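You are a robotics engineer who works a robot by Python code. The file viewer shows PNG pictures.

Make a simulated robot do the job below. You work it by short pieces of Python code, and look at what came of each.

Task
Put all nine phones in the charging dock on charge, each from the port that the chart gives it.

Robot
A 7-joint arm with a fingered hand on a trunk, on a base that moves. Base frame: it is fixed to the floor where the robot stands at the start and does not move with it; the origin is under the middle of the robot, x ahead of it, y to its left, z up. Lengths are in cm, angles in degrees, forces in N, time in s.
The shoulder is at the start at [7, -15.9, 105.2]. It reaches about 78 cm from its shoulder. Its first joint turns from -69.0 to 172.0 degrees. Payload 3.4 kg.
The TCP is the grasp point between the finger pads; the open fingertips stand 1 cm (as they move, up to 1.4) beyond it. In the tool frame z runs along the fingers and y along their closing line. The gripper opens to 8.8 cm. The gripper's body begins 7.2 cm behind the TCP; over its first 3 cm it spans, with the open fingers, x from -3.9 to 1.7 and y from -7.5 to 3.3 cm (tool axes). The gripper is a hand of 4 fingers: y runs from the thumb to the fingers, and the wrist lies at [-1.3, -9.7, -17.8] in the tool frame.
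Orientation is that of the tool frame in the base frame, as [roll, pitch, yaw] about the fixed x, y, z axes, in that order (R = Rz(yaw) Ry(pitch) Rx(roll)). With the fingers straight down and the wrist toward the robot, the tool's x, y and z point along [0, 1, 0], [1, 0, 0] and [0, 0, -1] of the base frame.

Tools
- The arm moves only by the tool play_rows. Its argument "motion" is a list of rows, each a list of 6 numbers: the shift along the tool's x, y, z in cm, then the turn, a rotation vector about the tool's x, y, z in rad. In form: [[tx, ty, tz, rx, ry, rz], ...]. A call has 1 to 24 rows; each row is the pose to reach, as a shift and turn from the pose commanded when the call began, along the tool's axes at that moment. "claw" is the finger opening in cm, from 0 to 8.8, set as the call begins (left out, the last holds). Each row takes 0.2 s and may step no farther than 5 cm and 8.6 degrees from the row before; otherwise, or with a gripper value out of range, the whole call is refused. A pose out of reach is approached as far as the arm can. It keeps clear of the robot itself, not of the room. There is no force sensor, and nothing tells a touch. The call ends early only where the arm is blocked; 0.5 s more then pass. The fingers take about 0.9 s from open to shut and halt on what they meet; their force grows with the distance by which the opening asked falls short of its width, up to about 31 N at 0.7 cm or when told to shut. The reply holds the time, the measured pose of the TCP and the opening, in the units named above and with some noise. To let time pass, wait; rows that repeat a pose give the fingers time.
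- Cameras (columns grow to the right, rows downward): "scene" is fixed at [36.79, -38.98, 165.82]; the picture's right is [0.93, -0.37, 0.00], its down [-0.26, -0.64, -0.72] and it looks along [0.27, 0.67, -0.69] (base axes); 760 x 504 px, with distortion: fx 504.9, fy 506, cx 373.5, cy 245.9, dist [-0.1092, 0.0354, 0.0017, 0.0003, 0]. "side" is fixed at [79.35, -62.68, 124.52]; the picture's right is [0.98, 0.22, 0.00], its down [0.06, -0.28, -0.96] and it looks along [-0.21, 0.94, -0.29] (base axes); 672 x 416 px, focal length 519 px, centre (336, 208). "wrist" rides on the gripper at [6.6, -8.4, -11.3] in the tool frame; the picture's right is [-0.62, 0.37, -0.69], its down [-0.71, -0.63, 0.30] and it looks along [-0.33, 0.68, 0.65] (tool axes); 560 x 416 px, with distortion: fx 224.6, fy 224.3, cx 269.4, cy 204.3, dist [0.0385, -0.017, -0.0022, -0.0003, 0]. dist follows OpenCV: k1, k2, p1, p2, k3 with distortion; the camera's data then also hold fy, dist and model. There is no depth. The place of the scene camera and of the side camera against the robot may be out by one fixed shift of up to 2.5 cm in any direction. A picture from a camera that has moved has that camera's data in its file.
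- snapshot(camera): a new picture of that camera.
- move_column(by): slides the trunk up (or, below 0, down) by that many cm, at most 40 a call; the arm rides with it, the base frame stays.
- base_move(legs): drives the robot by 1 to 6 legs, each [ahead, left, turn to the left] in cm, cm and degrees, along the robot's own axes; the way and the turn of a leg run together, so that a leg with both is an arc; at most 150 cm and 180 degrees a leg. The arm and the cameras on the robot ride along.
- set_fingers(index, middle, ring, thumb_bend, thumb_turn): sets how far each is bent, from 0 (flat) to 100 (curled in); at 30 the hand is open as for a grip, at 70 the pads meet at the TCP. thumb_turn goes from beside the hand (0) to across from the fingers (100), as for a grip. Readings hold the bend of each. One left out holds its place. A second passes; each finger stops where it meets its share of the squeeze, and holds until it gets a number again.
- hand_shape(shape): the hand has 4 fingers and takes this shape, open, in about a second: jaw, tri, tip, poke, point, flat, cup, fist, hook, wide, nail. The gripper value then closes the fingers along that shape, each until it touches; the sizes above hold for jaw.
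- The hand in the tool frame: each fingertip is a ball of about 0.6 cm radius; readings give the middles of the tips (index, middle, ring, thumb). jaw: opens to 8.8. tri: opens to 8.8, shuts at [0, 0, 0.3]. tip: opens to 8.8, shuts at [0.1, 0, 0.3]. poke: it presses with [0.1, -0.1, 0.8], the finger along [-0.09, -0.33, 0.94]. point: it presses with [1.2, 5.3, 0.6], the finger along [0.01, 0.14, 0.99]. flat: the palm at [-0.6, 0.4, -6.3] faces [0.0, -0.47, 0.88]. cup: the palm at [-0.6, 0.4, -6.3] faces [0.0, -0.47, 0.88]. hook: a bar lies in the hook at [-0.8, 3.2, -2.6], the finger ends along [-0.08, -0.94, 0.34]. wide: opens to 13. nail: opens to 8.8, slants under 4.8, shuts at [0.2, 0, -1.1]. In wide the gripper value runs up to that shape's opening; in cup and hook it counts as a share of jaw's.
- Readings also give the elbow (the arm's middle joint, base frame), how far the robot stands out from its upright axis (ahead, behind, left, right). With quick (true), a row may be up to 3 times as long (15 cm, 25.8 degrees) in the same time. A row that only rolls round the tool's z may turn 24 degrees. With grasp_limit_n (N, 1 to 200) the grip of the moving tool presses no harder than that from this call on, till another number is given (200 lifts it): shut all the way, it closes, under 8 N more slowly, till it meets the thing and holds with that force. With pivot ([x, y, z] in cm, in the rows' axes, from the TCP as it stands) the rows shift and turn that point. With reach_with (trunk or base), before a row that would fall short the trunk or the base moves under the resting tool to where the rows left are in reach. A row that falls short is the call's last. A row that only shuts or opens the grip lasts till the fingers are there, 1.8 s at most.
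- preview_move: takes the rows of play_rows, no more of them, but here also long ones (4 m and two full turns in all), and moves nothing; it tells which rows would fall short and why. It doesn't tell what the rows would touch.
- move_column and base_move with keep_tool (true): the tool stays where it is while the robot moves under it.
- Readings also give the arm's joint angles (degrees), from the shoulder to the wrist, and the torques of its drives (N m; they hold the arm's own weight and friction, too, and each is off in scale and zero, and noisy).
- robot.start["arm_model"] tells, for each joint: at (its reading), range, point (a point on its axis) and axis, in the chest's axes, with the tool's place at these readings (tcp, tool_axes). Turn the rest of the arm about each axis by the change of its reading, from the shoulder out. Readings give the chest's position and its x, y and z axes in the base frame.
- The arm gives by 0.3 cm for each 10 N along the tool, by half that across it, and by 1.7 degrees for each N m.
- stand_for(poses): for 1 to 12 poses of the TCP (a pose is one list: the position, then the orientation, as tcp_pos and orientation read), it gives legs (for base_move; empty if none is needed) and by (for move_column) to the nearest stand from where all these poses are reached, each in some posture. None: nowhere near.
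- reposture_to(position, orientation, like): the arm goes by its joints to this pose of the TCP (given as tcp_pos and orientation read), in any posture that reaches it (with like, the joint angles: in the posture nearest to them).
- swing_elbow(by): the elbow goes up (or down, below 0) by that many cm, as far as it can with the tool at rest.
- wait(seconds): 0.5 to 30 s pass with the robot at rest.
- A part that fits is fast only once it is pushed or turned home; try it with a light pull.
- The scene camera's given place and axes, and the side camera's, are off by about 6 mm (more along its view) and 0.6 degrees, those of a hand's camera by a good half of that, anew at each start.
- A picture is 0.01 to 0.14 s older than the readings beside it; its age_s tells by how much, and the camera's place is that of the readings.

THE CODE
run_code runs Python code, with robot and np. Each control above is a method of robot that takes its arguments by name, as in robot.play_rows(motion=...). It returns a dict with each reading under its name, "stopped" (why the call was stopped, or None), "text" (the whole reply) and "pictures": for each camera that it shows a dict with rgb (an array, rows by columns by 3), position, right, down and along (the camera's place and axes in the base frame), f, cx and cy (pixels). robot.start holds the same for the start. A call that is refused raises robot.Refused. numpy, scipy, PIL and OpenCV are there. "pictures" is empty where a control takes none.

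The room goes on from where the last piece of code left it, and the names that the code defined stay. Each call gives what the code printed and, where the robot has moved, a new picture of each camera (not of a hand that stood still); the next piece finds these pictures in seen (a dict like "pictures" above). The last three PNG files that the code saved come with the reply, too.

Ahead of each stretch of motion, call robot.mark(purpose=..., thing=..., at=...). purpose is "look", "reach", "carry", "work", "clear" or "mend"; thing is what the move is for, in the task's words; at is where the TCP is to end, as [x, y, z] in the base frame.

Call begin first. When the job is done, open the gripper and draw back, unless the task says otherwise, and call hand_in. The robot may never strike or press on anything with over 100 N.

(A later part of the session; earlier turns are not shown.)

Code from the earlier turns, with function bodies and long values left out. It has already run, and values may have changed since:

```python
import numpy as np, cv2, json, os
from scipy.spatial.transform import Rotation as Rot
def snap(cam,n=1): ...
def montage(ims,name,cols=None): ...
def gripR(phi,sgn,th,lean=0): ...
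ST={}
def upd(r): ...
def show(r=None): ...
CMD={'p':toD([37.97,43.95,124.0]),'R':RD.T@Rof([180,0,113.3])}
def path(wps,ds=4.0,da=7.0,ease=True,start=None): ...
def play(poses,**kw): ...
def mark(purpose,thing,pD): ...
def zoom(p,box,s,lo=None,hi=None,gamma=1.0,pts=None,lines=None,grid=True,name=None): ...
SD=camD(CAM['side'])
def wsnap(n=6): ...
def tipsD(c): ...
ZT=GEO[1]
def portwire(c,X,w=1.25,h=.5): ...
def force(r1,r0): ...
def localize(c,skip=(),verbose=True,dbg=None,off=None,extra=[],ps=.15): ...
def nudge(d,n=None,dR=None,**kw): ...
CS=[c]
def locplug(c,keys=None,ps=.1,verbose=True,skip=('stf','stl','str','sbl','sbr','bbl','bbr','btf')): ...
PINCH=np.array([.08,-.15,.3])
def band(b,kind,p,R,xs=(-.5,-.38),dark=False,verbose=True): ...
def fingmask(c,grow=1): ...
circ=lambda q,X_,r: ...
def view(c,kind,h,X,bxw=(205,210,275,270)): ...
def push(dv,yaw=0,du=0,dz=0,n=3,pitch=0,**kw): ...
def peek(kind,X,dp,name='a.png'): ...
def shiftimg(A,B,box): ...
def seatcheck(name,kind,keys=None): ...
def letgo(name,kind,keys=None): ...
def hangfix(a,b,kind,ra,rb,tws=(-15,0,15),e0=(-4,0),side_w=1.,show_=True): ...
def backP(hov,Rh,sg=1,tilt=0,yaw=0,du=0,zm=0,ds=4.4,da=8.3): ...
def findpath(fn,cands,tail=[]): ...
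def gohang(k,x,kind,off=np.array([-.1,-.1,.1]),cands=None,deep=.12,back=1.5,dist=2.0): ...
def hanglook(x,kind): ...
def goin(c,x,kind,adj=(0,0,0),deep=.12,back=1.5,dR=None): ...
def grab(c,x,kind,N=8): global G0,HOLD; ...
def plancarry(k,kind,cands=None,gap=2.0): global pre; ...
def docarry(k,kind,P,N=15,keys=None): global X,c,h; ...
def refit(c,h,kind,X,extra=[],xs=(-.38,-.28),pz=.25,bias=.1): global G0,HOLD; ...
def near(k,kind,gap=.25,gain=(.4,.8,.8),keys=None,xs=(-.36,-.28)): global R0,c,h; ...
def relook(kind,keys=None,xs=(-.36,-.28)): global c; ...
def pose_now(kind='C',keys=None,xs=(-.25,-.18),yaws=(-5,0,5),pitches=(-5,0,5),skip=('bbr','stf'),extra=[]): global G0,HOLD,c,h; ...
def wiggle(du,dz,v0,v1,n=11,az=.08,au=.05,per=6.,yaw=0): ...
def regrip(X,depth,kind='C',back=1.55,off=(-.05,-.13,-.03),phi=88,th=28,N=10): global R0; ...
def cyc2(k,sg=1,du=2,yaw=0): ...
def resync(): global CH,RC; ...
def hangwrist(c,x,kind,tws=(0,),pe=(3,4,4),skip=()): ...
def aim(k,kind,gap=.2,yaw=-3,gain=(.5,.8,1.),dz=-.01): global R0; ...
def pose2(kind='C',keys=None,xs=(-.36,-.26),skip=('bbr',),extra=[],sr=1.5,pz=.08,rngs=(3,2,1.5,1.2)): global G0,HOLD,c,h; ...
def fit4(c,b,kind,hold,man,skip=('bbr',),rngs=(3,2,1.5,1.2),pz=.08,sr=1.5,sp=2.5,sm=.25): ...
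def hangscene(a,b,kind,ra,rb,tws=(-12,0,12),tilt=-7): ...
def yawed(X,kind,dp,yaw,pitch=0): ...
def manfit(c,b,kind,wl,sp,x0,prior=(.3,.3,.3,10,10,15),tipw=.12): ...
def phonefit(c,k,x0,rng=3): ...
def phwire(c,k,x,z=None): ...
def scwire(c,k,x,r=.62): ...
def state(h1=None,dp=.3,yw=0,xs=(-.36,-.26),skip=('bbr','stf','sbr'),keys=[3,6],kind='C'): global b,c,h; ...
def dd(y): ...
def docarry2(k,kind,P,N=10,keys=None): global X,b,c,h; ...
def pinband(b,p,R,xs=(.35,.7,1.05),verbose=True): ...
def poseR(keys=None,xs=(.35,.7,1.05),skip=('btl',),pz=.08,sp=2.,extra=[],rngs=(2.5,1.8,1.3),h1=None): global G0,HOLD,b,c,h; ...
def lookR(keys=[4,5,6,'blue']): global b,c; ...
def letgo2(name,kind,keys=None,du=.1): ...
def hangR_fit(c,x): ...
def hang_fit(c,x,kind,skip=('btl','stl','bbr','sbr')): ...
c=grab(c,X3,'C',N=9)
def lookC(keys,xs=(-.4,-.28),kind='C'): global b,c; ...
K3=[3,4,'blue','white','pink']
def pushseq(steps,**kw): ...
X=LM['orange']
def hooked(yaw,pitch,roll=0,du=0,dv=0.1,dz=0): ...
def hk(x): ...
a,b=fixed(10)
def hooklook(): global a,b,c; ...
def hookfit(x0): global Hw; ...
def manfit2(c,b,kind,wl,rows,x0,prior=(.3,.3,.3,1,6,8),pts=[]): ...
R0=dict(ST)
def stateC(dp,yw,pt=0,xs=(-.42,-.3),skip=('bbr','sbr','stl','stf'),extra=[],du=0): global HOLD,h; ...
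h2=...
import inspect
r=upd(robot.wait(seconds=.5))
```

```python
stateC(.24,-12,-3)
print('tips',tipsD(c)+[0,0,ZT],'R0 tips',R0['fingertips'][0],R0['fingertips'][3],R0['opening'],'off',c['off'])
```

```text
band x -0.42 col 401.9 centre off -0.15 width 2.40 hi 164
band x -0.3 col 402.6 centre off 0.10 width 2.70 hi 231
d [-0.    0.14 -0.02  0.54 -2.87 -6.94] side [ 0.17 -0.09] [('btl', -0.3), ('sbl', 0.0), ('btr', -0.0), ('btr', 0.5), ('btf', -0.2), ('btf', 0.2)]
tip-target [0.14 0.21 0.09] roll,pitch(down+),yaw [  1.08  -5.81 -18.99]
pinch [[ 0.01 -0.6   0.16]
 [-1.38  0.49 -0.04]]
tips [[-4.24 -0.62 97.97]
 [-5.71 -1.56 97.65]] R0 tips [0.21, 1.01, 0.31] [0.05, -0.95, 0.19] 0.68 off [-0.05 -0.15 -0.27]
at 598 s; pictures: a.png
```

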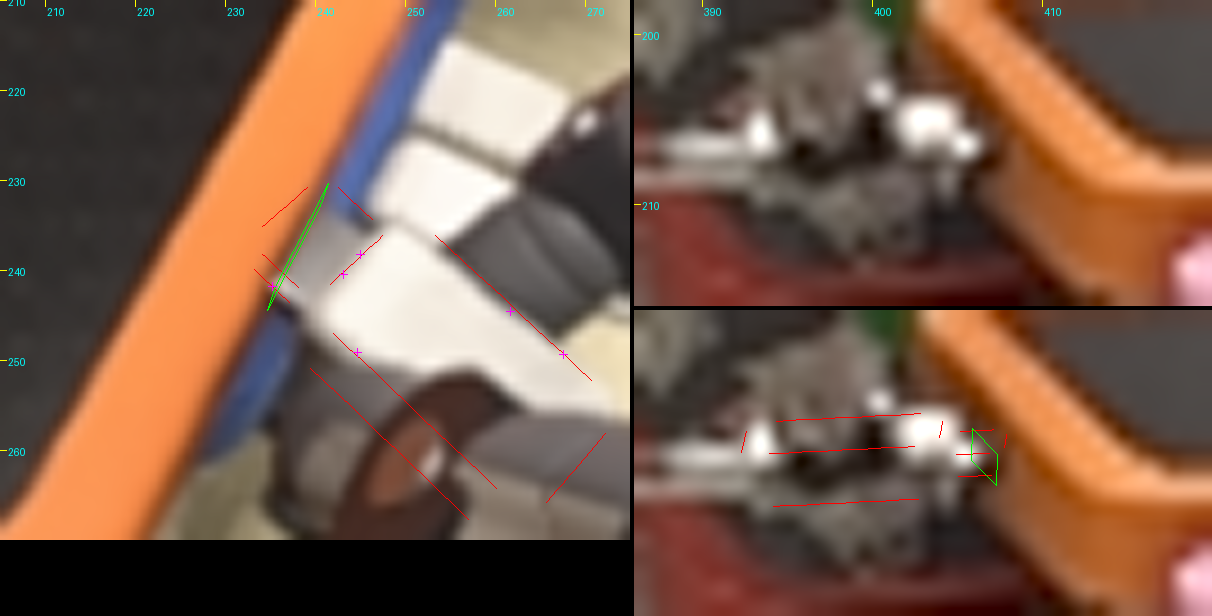

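```python
h=h2
r=upd(robot.wait(seconds=.5));print(ST['fingertips'][0],ST['fingertips'][3],ST['opening'],ST['bend'] if 'bend' in ST else None,force(ST,R0))
lookC(K3)
stateC(.24,-14,-3)
print('off',c['off'])
```

```text
[0.13, 0.65, 0.25] [0.27, -0.96, 0.17] 0.78 [69.0, 100.0, 100.0, 66.0, 100.0] [ 0.95  1.28 -0.37]
loc +- [0.01 0.02 0.02] pts 0/1 edges 43/43 | tcp [-4.91 -1.6  97.62] off [ 0.02 -0.12 -0.34] [0.15 0.06 0.03]
same hold tip-target [ 0.06  0.27 -0.03] roll,pitch(down+),yaw [  0.17  -4.24 -15.72]
tips [[-4.24 -1.42 97.48]
 [-5.84 -1.19 97.63]]
band x -0.4 col 402.2 centre off -0.05 width 3.00 hi 193
band x -0.28 col 402.8 centre off 0.05 width 3.00 hi 236
band x -0.42 col 401.9 centre off -0.00 width 2.90 hi 150
band x -0.3 col 402.6 centre off 0.30 width 2.90 hi 239
d [ 0.02  0.02 -0.01  0.3  -1.86 -4.14] side [ 0.18 -0.12] [('btl', -0.0), ('sbl', -0.4), ('btr', 0.3), ('str', 0.4), ('btf', -0.4), ('btf', 0.4)]
tip-target [0.16 0.21 0.06] roll,pitch(down+),yaw [  0.59  -4.84 -18.16]
pinch [[-0.81 -0.82 -0.25]
 [-1.07  0.77 -0.08]]
off [ 0.01 -0.12 -0.33]
at 598 s; pictures: scene, wrist, side, a.png
```

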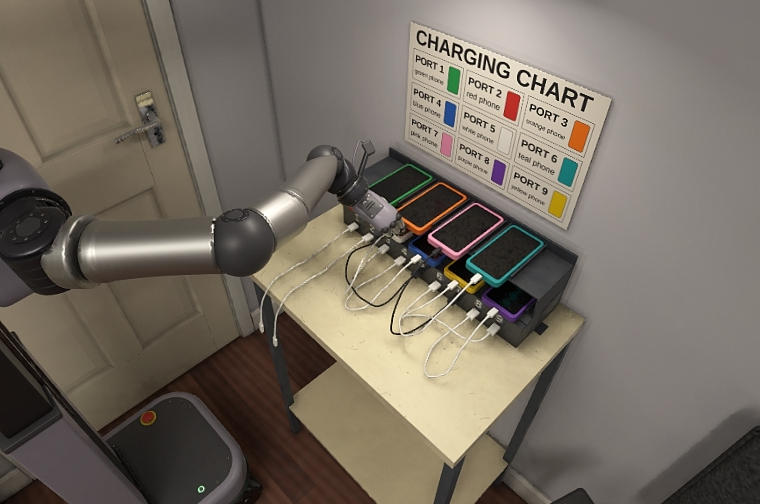

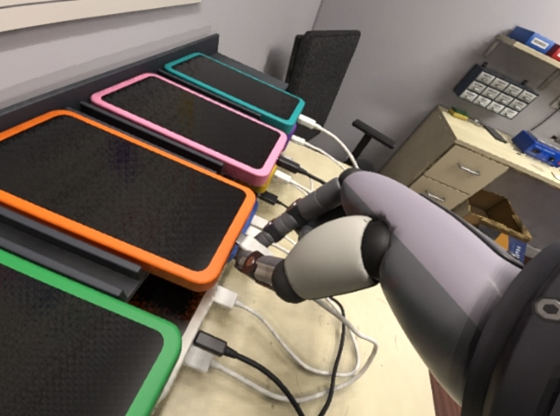

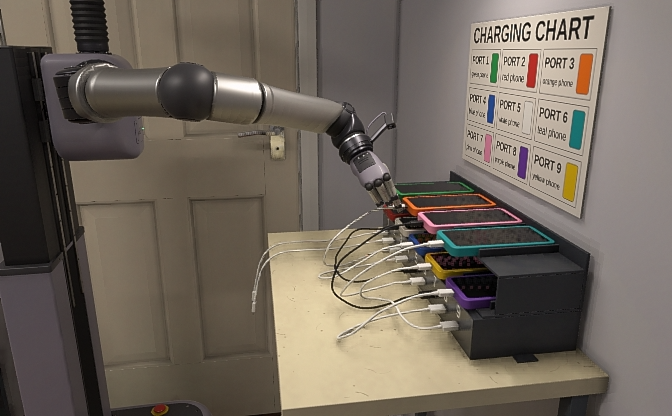

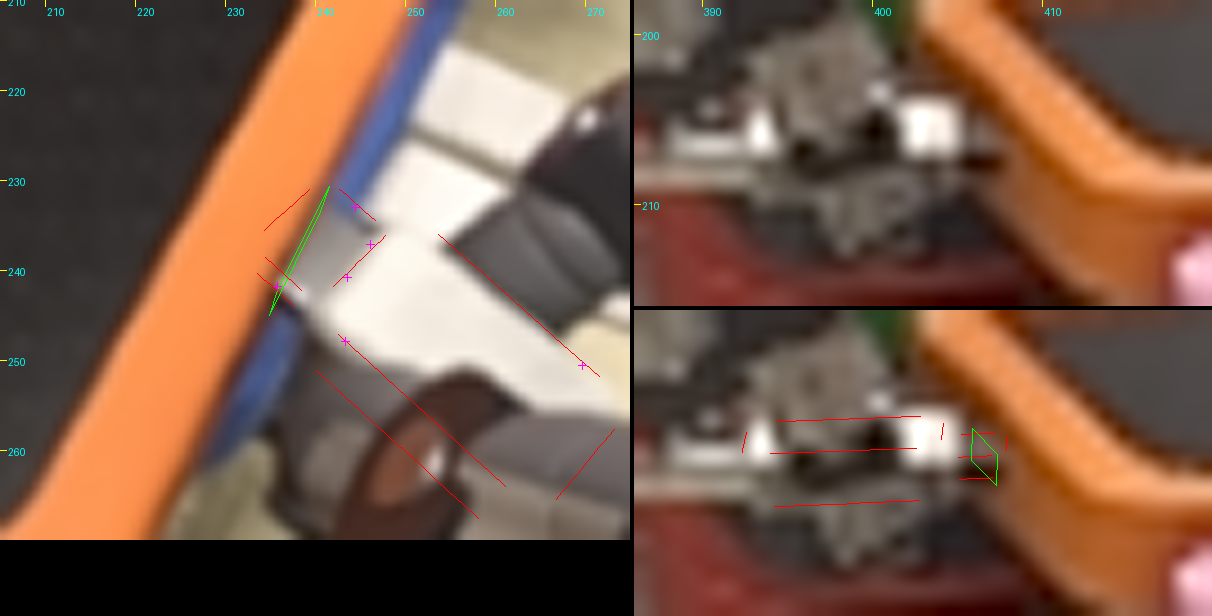

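```python
mark('work','USB-C plug into the orange phone',CMD['p']+[.33,.3,.06])
pushseq([(.06,.12,.02,1.5),(.14,.24,.04,3),(.25,.33,.06,4),(.25,.33,.06,4)])
lookC(K3)
stateC(.28,-4,-2)
print('off',c['off'],'tips',tipsD(c)+[0,0,ZT])
```

```text
F [0.95 5.08 0.04] adv [0.31 0.83 0.04] open 0.74 tips [0.34, 0.64, 0.33] [0.15, -1.02, 0.21]
loc +- [0.01 0.02 0.02] pts 1/3 edges 43/44 | tcp [-4.47 -1.56 97.73] off [ 0.11 -0.34 -0.3 ] [-0.07  0.11  0.16]
same hold tip-target [0.47 0.27 0.15] roll,pitch(down+),yaw [  0.6   -4.74 -14.04]
tips [[-3.83 -1.11 97.61]
 [-5.49 -1.3  97.63]]
band x -0.28 col 403.5 centre off 2.15 width 0.60 hi 48
band x -0.42 col 402.2 centre off -2.30 width 2.90 hi 89
d [ 0.05  0.03  0.35 -0.02 -2.21  6.13] side [0.17] [('btr', -0.0), ('str', 0.0), ('btf', -0.0), ('btf', 0.0)]
tip-target [-0.25  0.3   0.44] roll,pitch(down+),yaw [-0.36 -4.19  2.15]
pinch [[-0.83 -1.1  -0.53]
 [-0.95  0.57 -0.49]]
off [ 0.1  -0.34 -0.3 ] tips [[-3.83 -1.11 97.61]
 [-5.49 -1.3  97.63]]
at 600 s; pictures: scene, wrist, side, a.png
```

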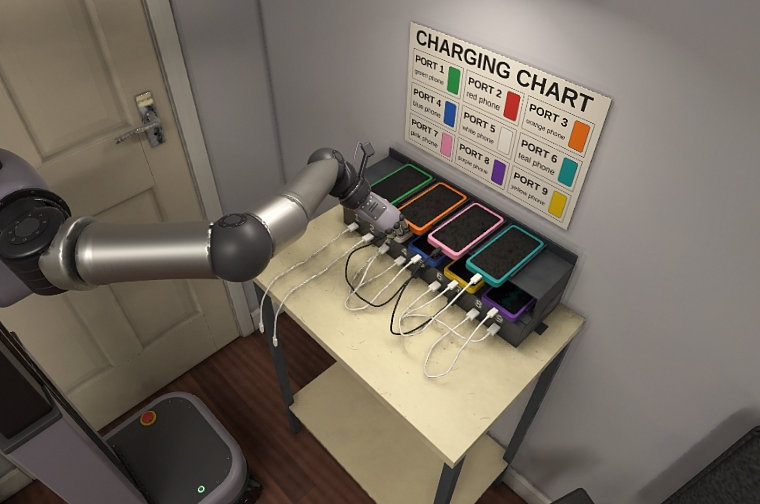

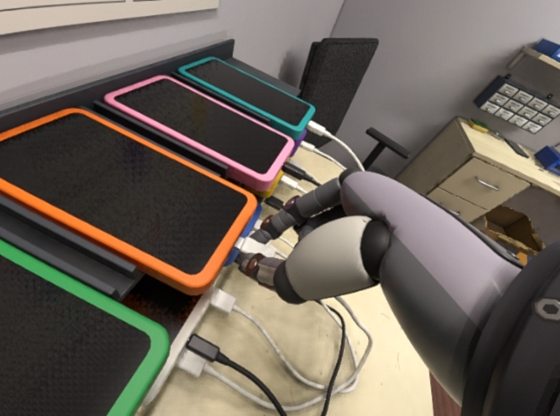

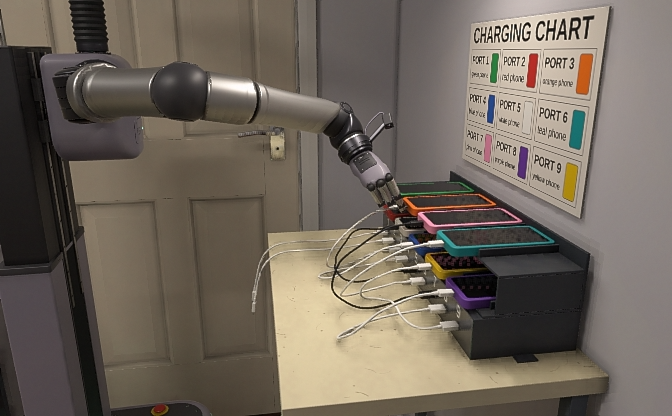

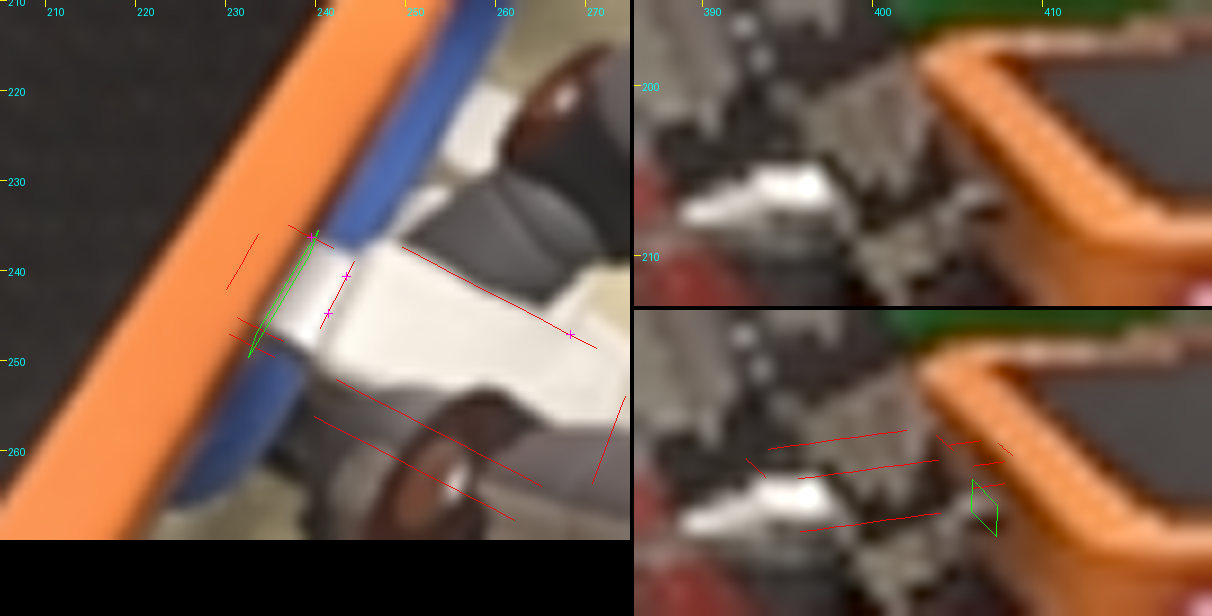

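```python
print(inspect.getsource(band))
stateC(.26,2,0,xs=(-1.85,-1.7))
```

```text
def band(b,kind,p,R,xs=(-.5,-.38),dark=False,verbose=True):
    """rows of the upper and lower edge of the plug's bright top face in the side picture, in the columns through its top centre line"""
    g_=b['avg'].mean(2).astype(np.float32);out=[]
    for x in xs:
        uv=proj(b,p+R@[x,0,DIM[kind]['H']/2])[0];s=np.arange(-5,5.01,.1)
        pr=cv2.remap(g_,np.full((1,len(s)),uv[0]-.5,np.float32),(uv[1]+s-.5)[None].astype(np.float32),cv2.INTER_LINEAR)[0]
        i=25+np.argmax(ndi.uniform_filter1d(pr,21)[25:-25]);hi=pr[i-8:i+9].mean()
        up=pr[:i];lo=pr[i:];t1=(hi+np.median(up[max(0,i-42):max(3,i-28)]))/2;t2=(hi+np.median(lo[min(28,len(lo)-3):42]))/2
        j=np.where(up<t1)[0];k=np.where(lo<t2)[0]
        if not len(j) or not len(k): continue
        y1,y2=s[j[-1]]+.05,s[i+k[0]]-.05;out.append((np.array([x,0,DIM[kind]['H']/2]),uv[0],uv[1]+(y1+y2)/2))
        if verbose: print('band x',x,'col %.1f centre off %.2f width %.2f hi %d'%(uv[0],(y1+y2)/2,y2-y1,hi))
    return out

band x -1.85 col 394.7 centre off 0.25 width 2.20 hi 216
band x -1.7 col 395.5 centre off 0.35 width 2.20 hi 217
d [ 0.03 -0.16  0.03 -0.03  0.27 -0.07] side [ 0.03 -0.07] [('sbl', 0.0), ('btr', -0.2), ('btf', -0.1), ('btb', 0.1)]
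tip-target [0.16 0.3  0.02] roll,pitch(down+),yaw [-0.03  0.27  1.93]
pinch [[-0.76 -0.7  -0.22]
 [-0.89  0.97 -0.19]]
at 600 s; pictures: a.png
```

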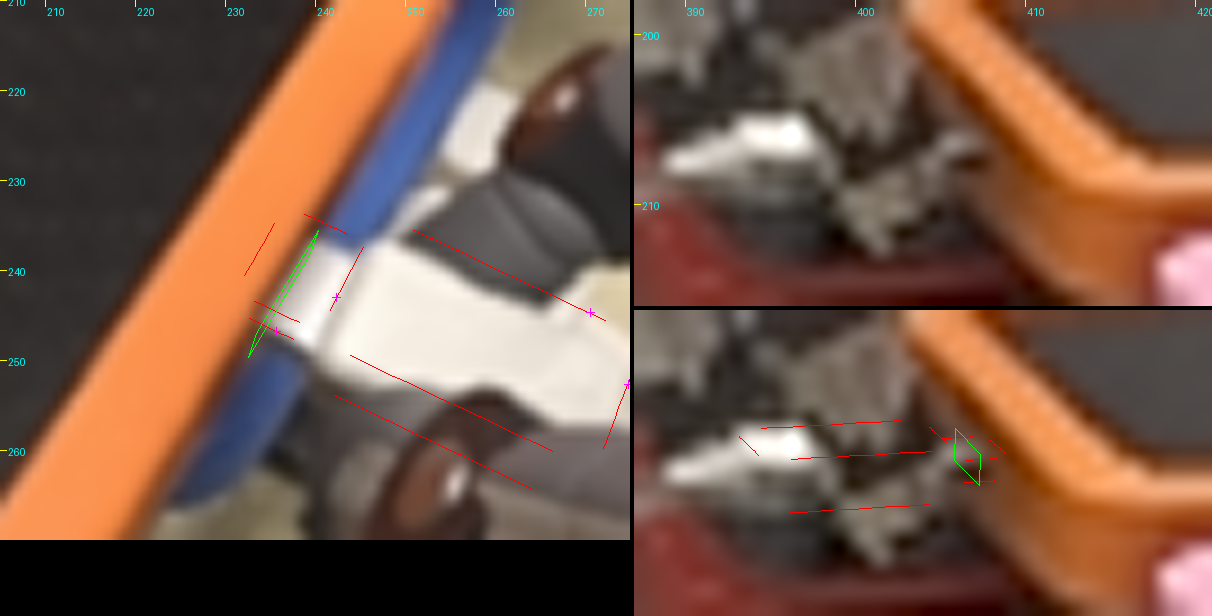

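```python
for q in CS[-10:]: print(q['off'],q['cmd'][0],q['st']['opening'],q['st']['fingertips'][0],q['st']['fingertips'][3],force(q['st'],R0))
print(Rot.from_matrix(CMD['R']@gripR(88,1,28).T).as_rotvec()*57.3, PINCH, ZT)
```

```text
[ 0.29 -0.08 -0.34] [-5.43 -1.44 98.36] 0.0 [0.13, 0.41, 0.39] [-0.28, -0.51, 0.25] [ 0.57 -0.95 -0.87]
[ 0.07 -0.12 -0.39] [-4.85 -2.95 98.34] 0.86 [0.12, 0.74, 0.25] [0.02, -1.09, 0.22] [ 0.36 -1.05 -0.74]
[ 0.07 -0.05 -0.35] [-4.72 -2.36 98.03] 0.86 [0.12, 0.74, 0.25] [0.02, -1.09, 0.22] [ 0.73  0.07 -1.87]
[ 0.34 -0.41 -0.22] [-4.88 -1.64 98.01] 0.73 [0.21, 1.01, 0.31] [-0.07, -1.0, 0.21] [-0.13  8.03 -0.51]
[ 0.11 -0.02 -0.2 ] [-4.88 -2.24 98.11] 0.68 [0.21, 1.01, 0.31] [0.05, -0.95, 0.19] [0. 0. 0.]
[ 0.04 -0.32 -0.2 ] [-5.07 -1.73 97.95] 0.68 [0.21, 1.01, 0.31] [0.05, -0.95, 0.19] [-0.93  5.33 -0.39]
[ 0.09 -0.25 -0.31] [-4.92 -1.48 97.97] 0.76 [1.06, 0.64, 0.31] [-0.03, -0.74, 0.06] [-3.62  6.68 -0.69]
[-0.05 -0.15 -0.27] [-4.92 -1.48 97.97] 0.76 [1.06, 0.64, 0.31] [-0.03, -0.74, 0.06] [-3.62  6.68 -0.69]
[ 0.01 -0.12 -0.33] [-4.92 -1.48 97.97] 0.78 [0.13, 0.65, 0.25] [0.27, -0.96, 0.17] [ 0.95  1.28 -0.37]
[ 0.1  -0.34 -0.3 ] [-4.58 -1.22 98.03] 0.74 [0.34, 0.64, 0.33] [0.15, -1.02, 0.21] [0.95 5.08 0.04]
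[2.6  0.46 0.52] [ 0.08 -0.15  0.3 ] 84.89740563938682
at 600 s; pictures: none, as the robot has not moved
```

```python
R=gripR(88,1,28);tg=X+[0,.28-.66-1.55,-.01];off=np.array([.05,-.03,-.3]);g=tg-R@np.array([.07,-.08,.33])-off
print(g,CMD['p'])
mark('mend','plug in the orange phone, gripped further back',g)
s0=(CMD['p']+[-.05,-.2,-.02],CMD['R'].copy())
play([s0]+path([(g,R)],ds=.4,da=2.5,start=s0),claw=2.0,grasp_limit_n=12);show()
c=localize(wsnap(6),off=off);c=locplug(c,keys=K3,verbose=False);b=dict(SD);s=snap('side',12);b['avg']=s['avg'];b['rgb']=s['rgb'];b.pop('_f32',None);c['side']=b;CS.append(c)
print('tips',tipsD(c)+[0,0,ZT],'want',tg)
stateC(.26,0,0,xs=(-.42,-.3))
```

```text
[-4.71 -2.13 98.34] [-4.58 -1.22 98.03]
t 600.8 tcpD [-4.57 -2.06 98.23] ori [179.9, -27.8, 19.7] open 1.96 stopped None 
 q [98.4, 52.7, 70.6, 85.1, 50.8, 83.6, -38.1] tau [13.56, -1.4, 4.97, -1.62, -0.4, 0.06, -0.21] 
 tips [[0.14, 1.59, 0.37], [-0.68, -0.26, -4.27], [-2.11, -0.52, -4.88], [-0.01, -1.62, 0.2]] bend [60.0, 95.0, 97.0, 61.0, 100.0] elbow [ -1.84 -36.84 119.18] chest [-0.74, 33.71, 117.56]
loc +- [0.02 0.02 0.03] pts 1/3 edges 42/43 | tcp [-4.59 -2.19 98.15] off [ 0.12 -0.06 -0.19] [-0.05 -0.04  0.24]
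tips [[-3.   -1.94 97.88]
 [-6.21 -2.05 97.96]] want [-4.73 -1.94 97.79]
band x -0.42 col 402.3 centre off -0.00 width 2.30 hi 208
band x -0.3 col 402.9 centre off 0.10 width 2.30 hi 215
d [ 0.04 -0.05  0.02 -0.71 -0.7   2.42] side [ 0.05 -0.06] [('btl', 0.2), ('btl', 0.0), ('btl', 0.2), ('bbl', -0.9), ('bbl', -0.4), ('bbl', -0.3), ('btr', 1.0), ('str', -0.0), ('btf', -0.1), ('btf', -0.1), ('btb', -0.1), ('btb', 0.3)]
tip-target [-0.04  0.3   0.04] roll,pitch(down+),yaw [-0.72 -0.68  2.43]
pinch [[-1.64 -1.67  0.05]
 [-1.61  1.54  0.17]]
at 601 s; pictures: scene, wrist, side, a.png
```

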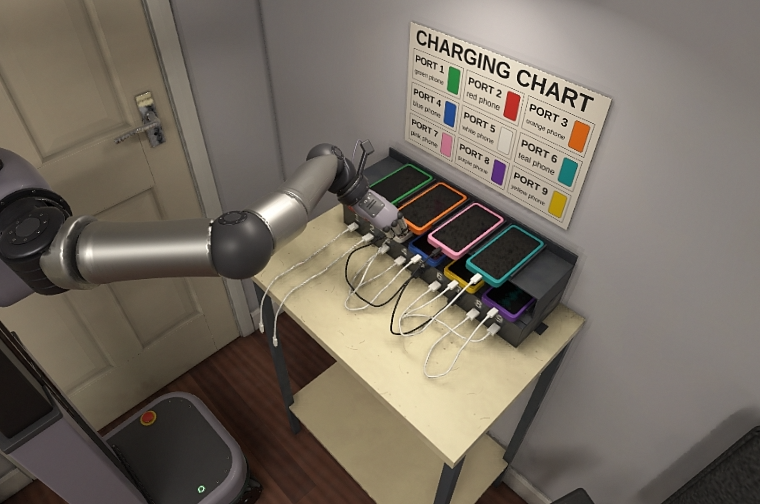

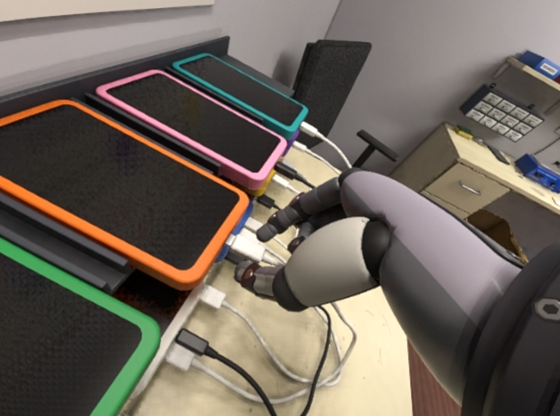

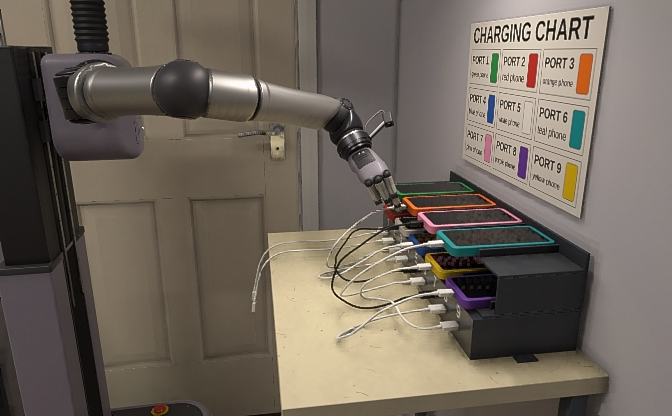

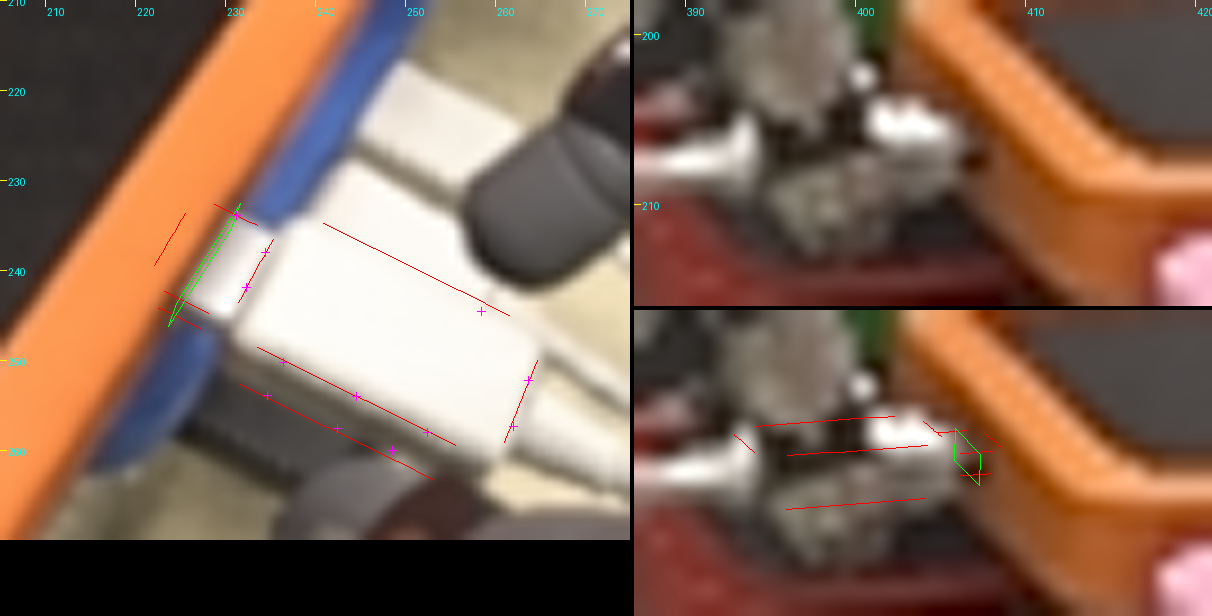

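```python
mark('reach','plug in the orange phone',CMD['p']+[-.1,.06,-.15])
nudge([-.1,.06,-.15],n=1)
c=localize(wsnap(4),off=c['off']);print('tips',tipsD(c)+[0,0,ZT])
R0=dict(ST)
```

```text
loc +- [0.02 0.02 0.03] pts 1/3 edges 40/42 | tcp [-4.66 -2.05 97.93] off [ 0.15  0.02 -0.26] [-0.15 -0.08  0.26]
tips [[-3.09 -1.9  97.56]
 [-6.27 -1.91 97.75]]
at 601 s; pictures: scene, wrist, side
```

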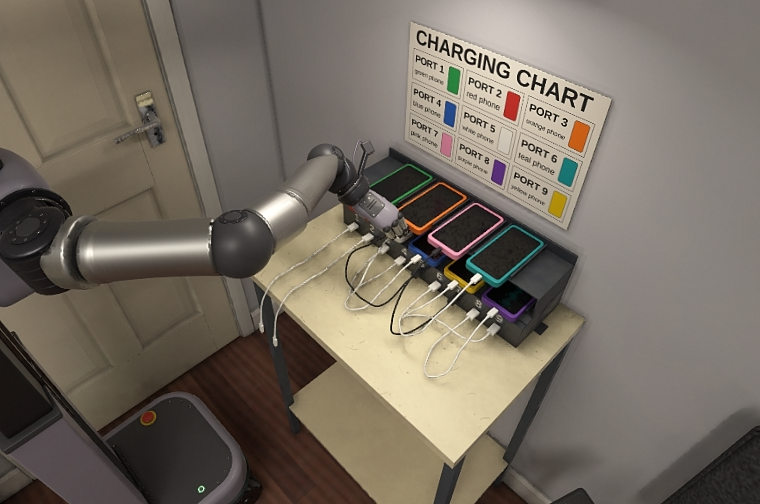

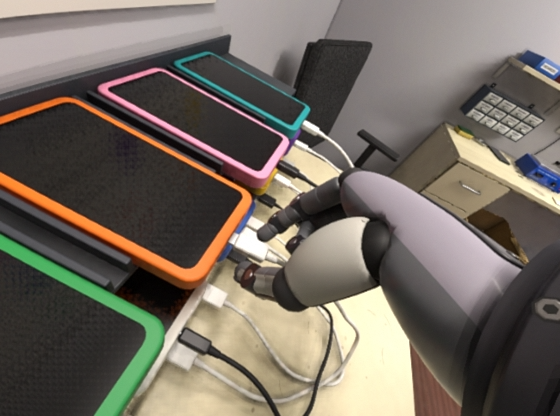

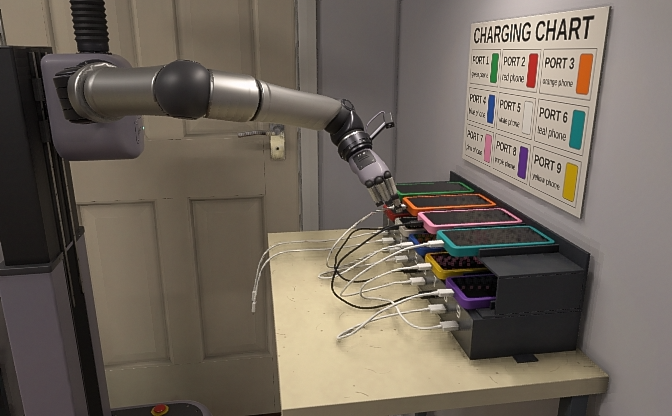

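```python
print(ST['fingertips'],ST['p'])
p0,R_=CMD['p'].copy(),CMD['R'].copy()
play([(p0+[-.02,0,.06],R_)]*2,claw=0,grasp_limit_n=10);show()
R0b=R0;R0=dict(ST)
lookC(K3);stateC(.3,2,0,xs=(-.42,-.3));print(force(ST,R0b))
```

```text
[[0.0, 1.56, 0.42], [-0.64, -0.35, -3.96], [-2.11, -0.63, -4.71], [-0.01, -1.62, 0.2]] [-4.7  -1.84 98.04]
t 603.1 tcpD [-4.65 -1.94 98.09] ori [179.9, -27.8, 19.7] open 0.7 stopped None 
 q [98.2, 52.2, 70.5, 84.6, 50.8, 83.4, -38.0] tau [13.56, -1.58, 5.41, -1.07, -0.47, -0.17, -0.16] 
 tips [[0.09, 0.77, 0.38], [-0.65, -0.34, -4.64], [-2.03, -0.57, -5.19], [-0.02, -1.05, 0.17]] bend [66.0, 98.0, 99.0, 65.0, 100.0] elbow [ -1.85 -36.75 119.32] chest [-0.76, 33.68, 117.56]
loc +- [0.02 0.02 0.03] pts 1/3 edges 39/42 | tcp [-4.68 -2.08 98.01] off [ 0.15 -0.01 -0.24] [-0.1   0.01  0.27]
same hold tip-target [-0.12  0.41 -0.09] roll,pitch(down+),yaw [-0.66 -0.68  2.47]
tips [[-3.9  -1.84 97.71]
 [-5.73 -1.98 97.85]]
band x -0.4 col 403.0 centre off -0.55 width 2.20 hi 241
band x -0.28 col 403.6 centre off -0.50 width 2.30 hi 233
band x -0.42 col 402.5 centre off -0.25 width 2.20 hi 240
band x -0.3 col 403.2 centre off -0.20 width 2.30 hi 241
d [-0.01  0.2   0.01 -0.45 -1.32 -4.67] side [0.05 0.01] [('btl', 0.1), ('btl', 0.1), ('bbl', -0.5), ('str', -0.0), ('btf', -0.2), ('btf', 0.0), ('btb', 0.2)]
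tip-target [-0.04  0.3   0.06] roll,pitch(down+),yaw [-0.39 -1.34 -2.67]
pinch [[-1.44 -0.96 -0.1 ]
 [-1.66  0.85  0.05]]
[-1.33 -0.63  1.25]
at 603 s; pictures: scene, wrist, side, a.png
```

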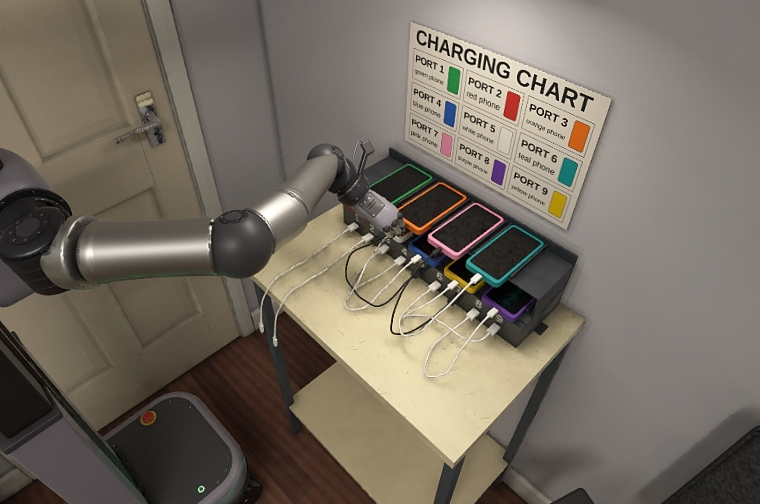

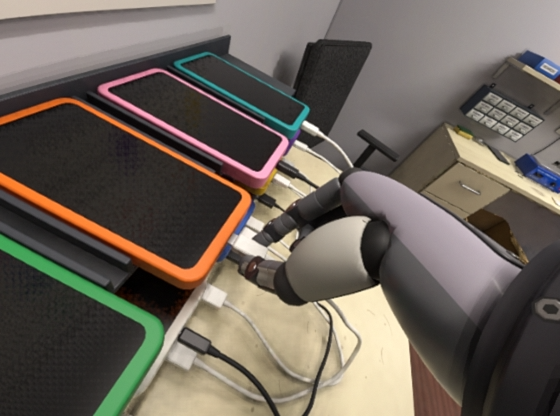

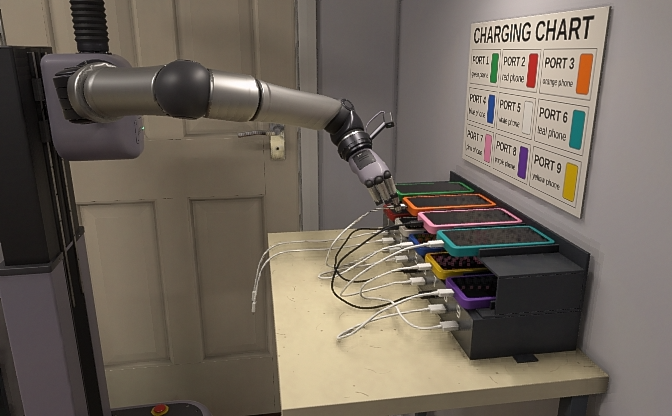

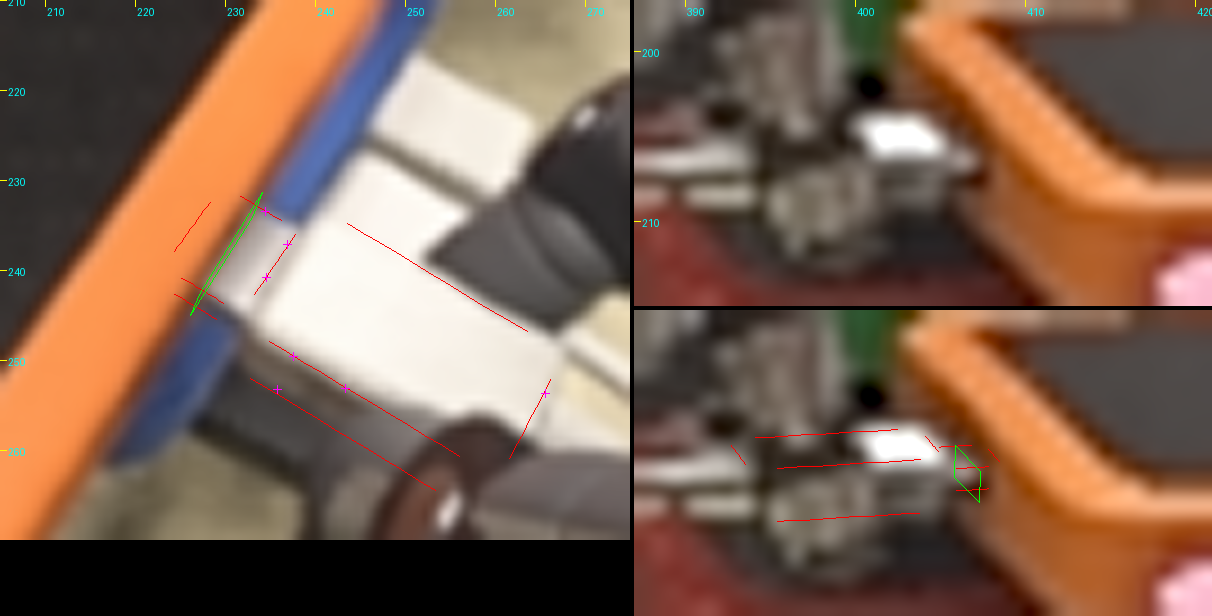

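```python
mark('work','USB-C plug into the orange phone',CMD['p']+[-.3,1.2,0])
push(.55,du=-.18,dz=-.04,yaw=-1,claw=0,grasp_limit_n=11.5)
lookC(K3);stateC(.33,0,0,xs=(-.42,-.3));print(c['off'])
```

```text
F [-0.6   6.89  0.24] adv [-0.24  0.23  0.05] open 0.71 tips [0.09, 0.77, 0.38] [-0.15, -1.09, 0.2]
loc +- [0.02 0.03 0.04] pts 1/3 edges 34/42 | tcp [-4.78 -1.91 98.03] off [ 0.23 -0.39 -0.18] [ 0.22 -0.25  0.3 ]
same hold tip-target [-0.1   0.47  0.12] roll,pitch(down+),yaw [-0.57 -1.47 -3.61]
tips [[-4.   -1.69 97.77]
 [-5.87 -1.9  97.81]]
band x -0.4 col 403.2 centre off 0.60 width 2.10 hi 241
band x -0.28 col 403.9 centre off 0.70 width 2.10 hi 227
band x -0.42 col 402.7 centre off -0.25 width 2.20 hi 241
band x -0.3 col 403.3 centre off -0.20 width 2.10 hi 240
d [-0.04  0.14  0.03 -0.2  -0.47 -1.35] side [0.05 0.  ] [('btl', -0.2), ('btl', 0.4), ('bbl', -0.1), ('sbl', -0.0), ('btr', 0.3), ('str', -0.1), ('btf', -0.1), ('btb', 0.5)]
tip-target [-0.09  0.29  0.05] roll,pitch(down+),yaw [-0.2  -0.47 -1.35]
pinch [[-1.3  -0.87 -0.06]
 [-1.55  1.   -0.01]]
[ 0.23 -0.39 -0.15]
at 604 s; pictures: scene, wrist, side, a.png
```

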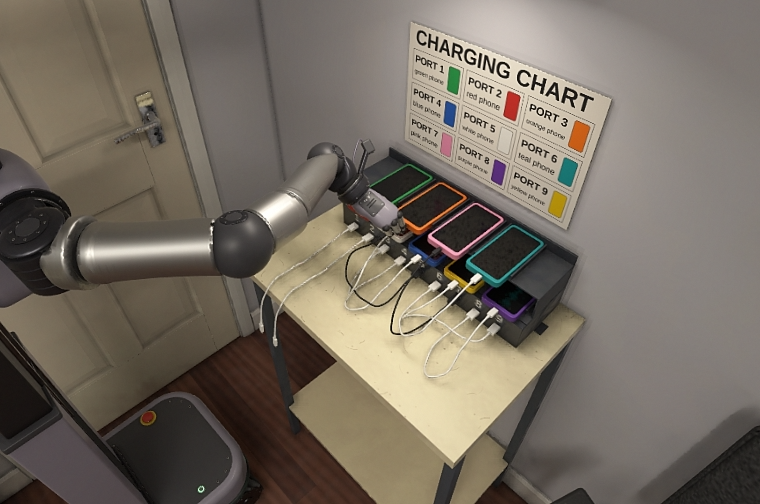

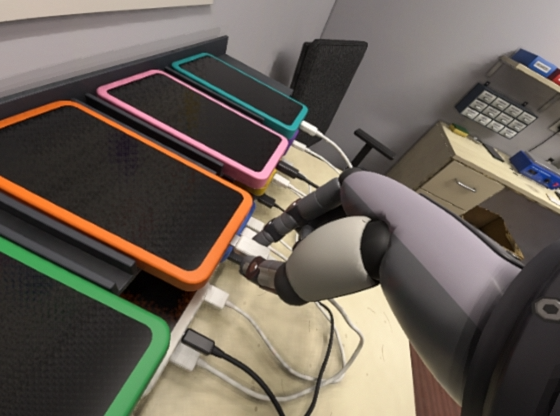

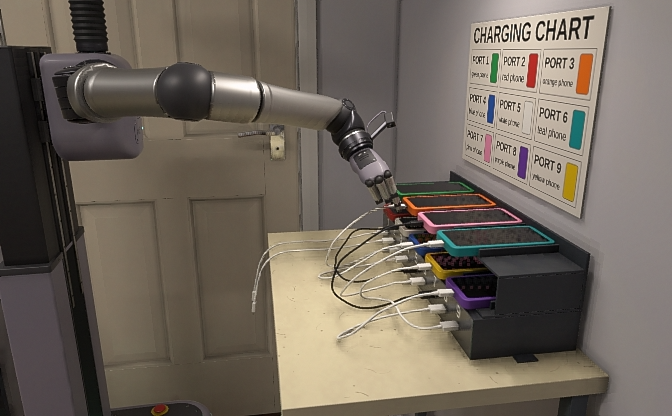

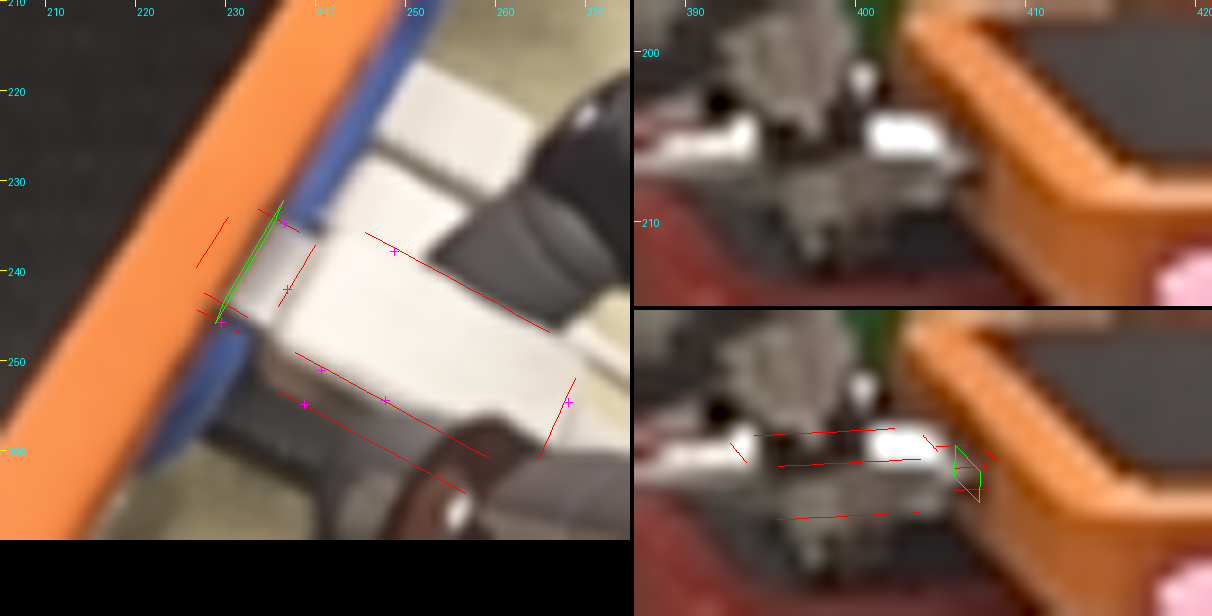

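```python
push(.42,du=-.2,dz=-.08,yaw=-1.5,claw=0,grasp_limit_n=17)
lookC(K3);stateC(.35,0,0,xs=(-.42,-.3));print(c['off'])
```

```text
F [-1.81  8.55 -0.47] adv [-0.21  0.62  0.05] open 0.63 tips [0.06, 0.96, 0.41] [-0.22, -0.9, 0.09]
loc +- [0.02 0.03 0.05] pts 1/3 edges 34/39 | tcp [-4.77 -1.54 97.99] off [ 0.45 -0.44 -0.14] [-0.97  0.18 -0.15]
same hold tip-target [-0.03  0.67 -0.05] roll,pitch(down+),yaw [ 0.34  0.51 -3.27]
tips [[-3.82 -1.37 97.66]
 [-5.7  -1.62 97.83]]
band x -0.4 col 404.4 centre off -0.15 width 2.20 hi 236
band x -0.28 col 405.1 centre off 0.05 width 2.00 hi 207
band x -0.42 col 402.8 centre off -0.25 width 2.00 hi 104
band x -0.3 col 403.4 centre off -0.25 width 2.20 hi 214
d [ 0.09  0.06  0.03 -0.58 -2.88 -2.88] side [ 0.02 -0.  ] [('btl', 0.3), ('bbl', 1.0), ('sbl', -0.2), ('btr', -0.0), ('btr', -0.9), ('btf', -0.8), ('btf', 0.3), ('btb', 0.0)]
tip-target [0.05 0.44 0.14] roll,pitch(down+),yaw [-0.5  -2.9  -2.87]
pinch [[-1.11 -0.95 -0.19]
 [-1.44  0.92  0.01]]
[ 0.43 -0.43 -0.13]
at 605 s; pictures: scene, wrist, side, a.png
```

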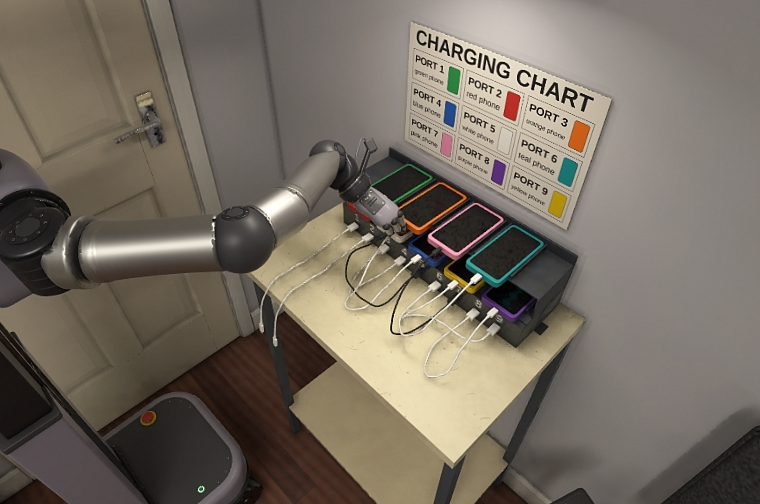

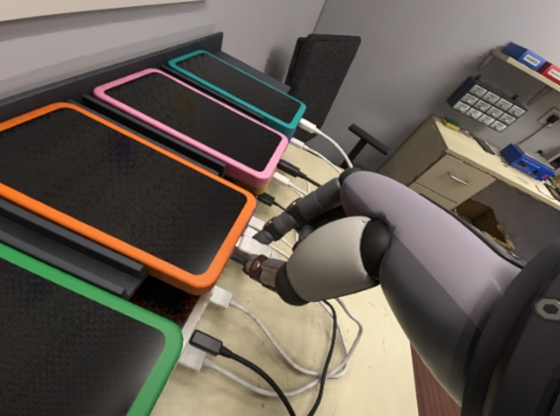

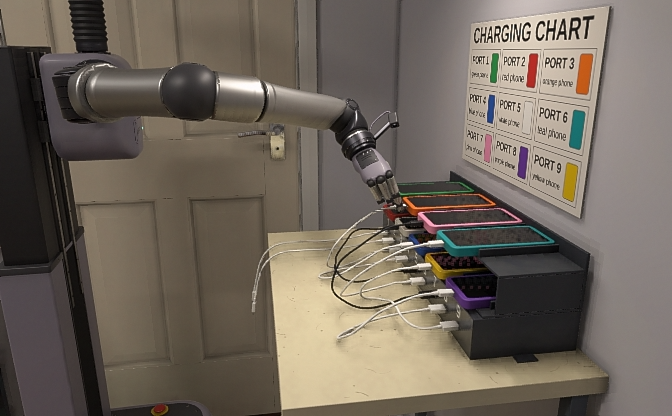

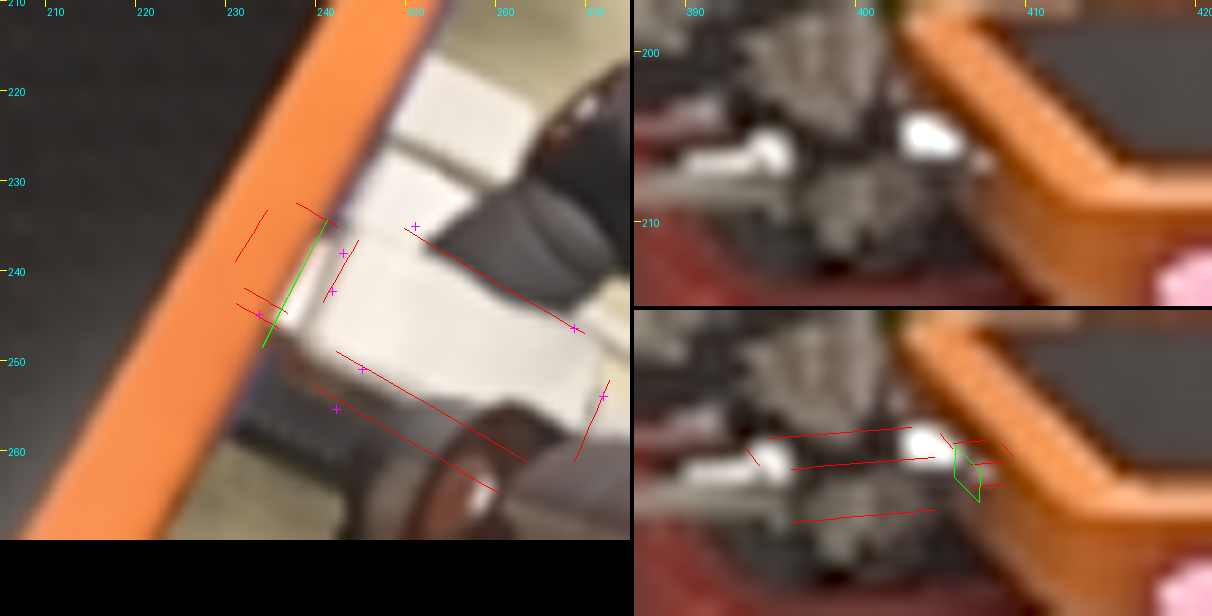

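```python
push(.5,du=-.14,dz=-.06,yaw=-3,claw=0,grasp_limit_n=21)
lookC(K3,xs=());stateC(.62,0,0,xs=());print(c['off'])
```

```text
F [-2.31 12.25  0.06] adv [-0.37  0.86 -0.04] open 0.61 tips [0.06, 0.96, 0.41] [-0.22, -0.9, 0.09]
loc +- [0.01 0.02 0.04] pts 0/3 edges 34/39 | tcp [-4.87 -1.36 97.85] off [ 0.5  -0.75 -0.22] [-0.2  -0.1   0.03]
same hold tip-target [0.   0.6  0.11] roll,pitch(down+),yaw [-0.59 -3.48 -5.74]
tips [[-3.96 -1.24 97.62]
 [-5.85 -1.4  97.78]]
d [ 0.    0.03 -0.02 -0.33 -2.37  6.5 ] side [] [('btl', 0.1), ('btr', -0.8), ('btf', -0.1), ('btf', 0.2), ('btb', -0.1)]
tip-target [-0.27  0.6   0.07] roll,pitch(down+),yaw [-0.46 -2.35  6.51]
pinch [[-1.29 -0.83 -0.18]
 [-1.22  1.07 -0.  ]]
[ 0.43 -0.75 -0.12]
at 606 s; pictures: scene, wrist, side, a.png
```

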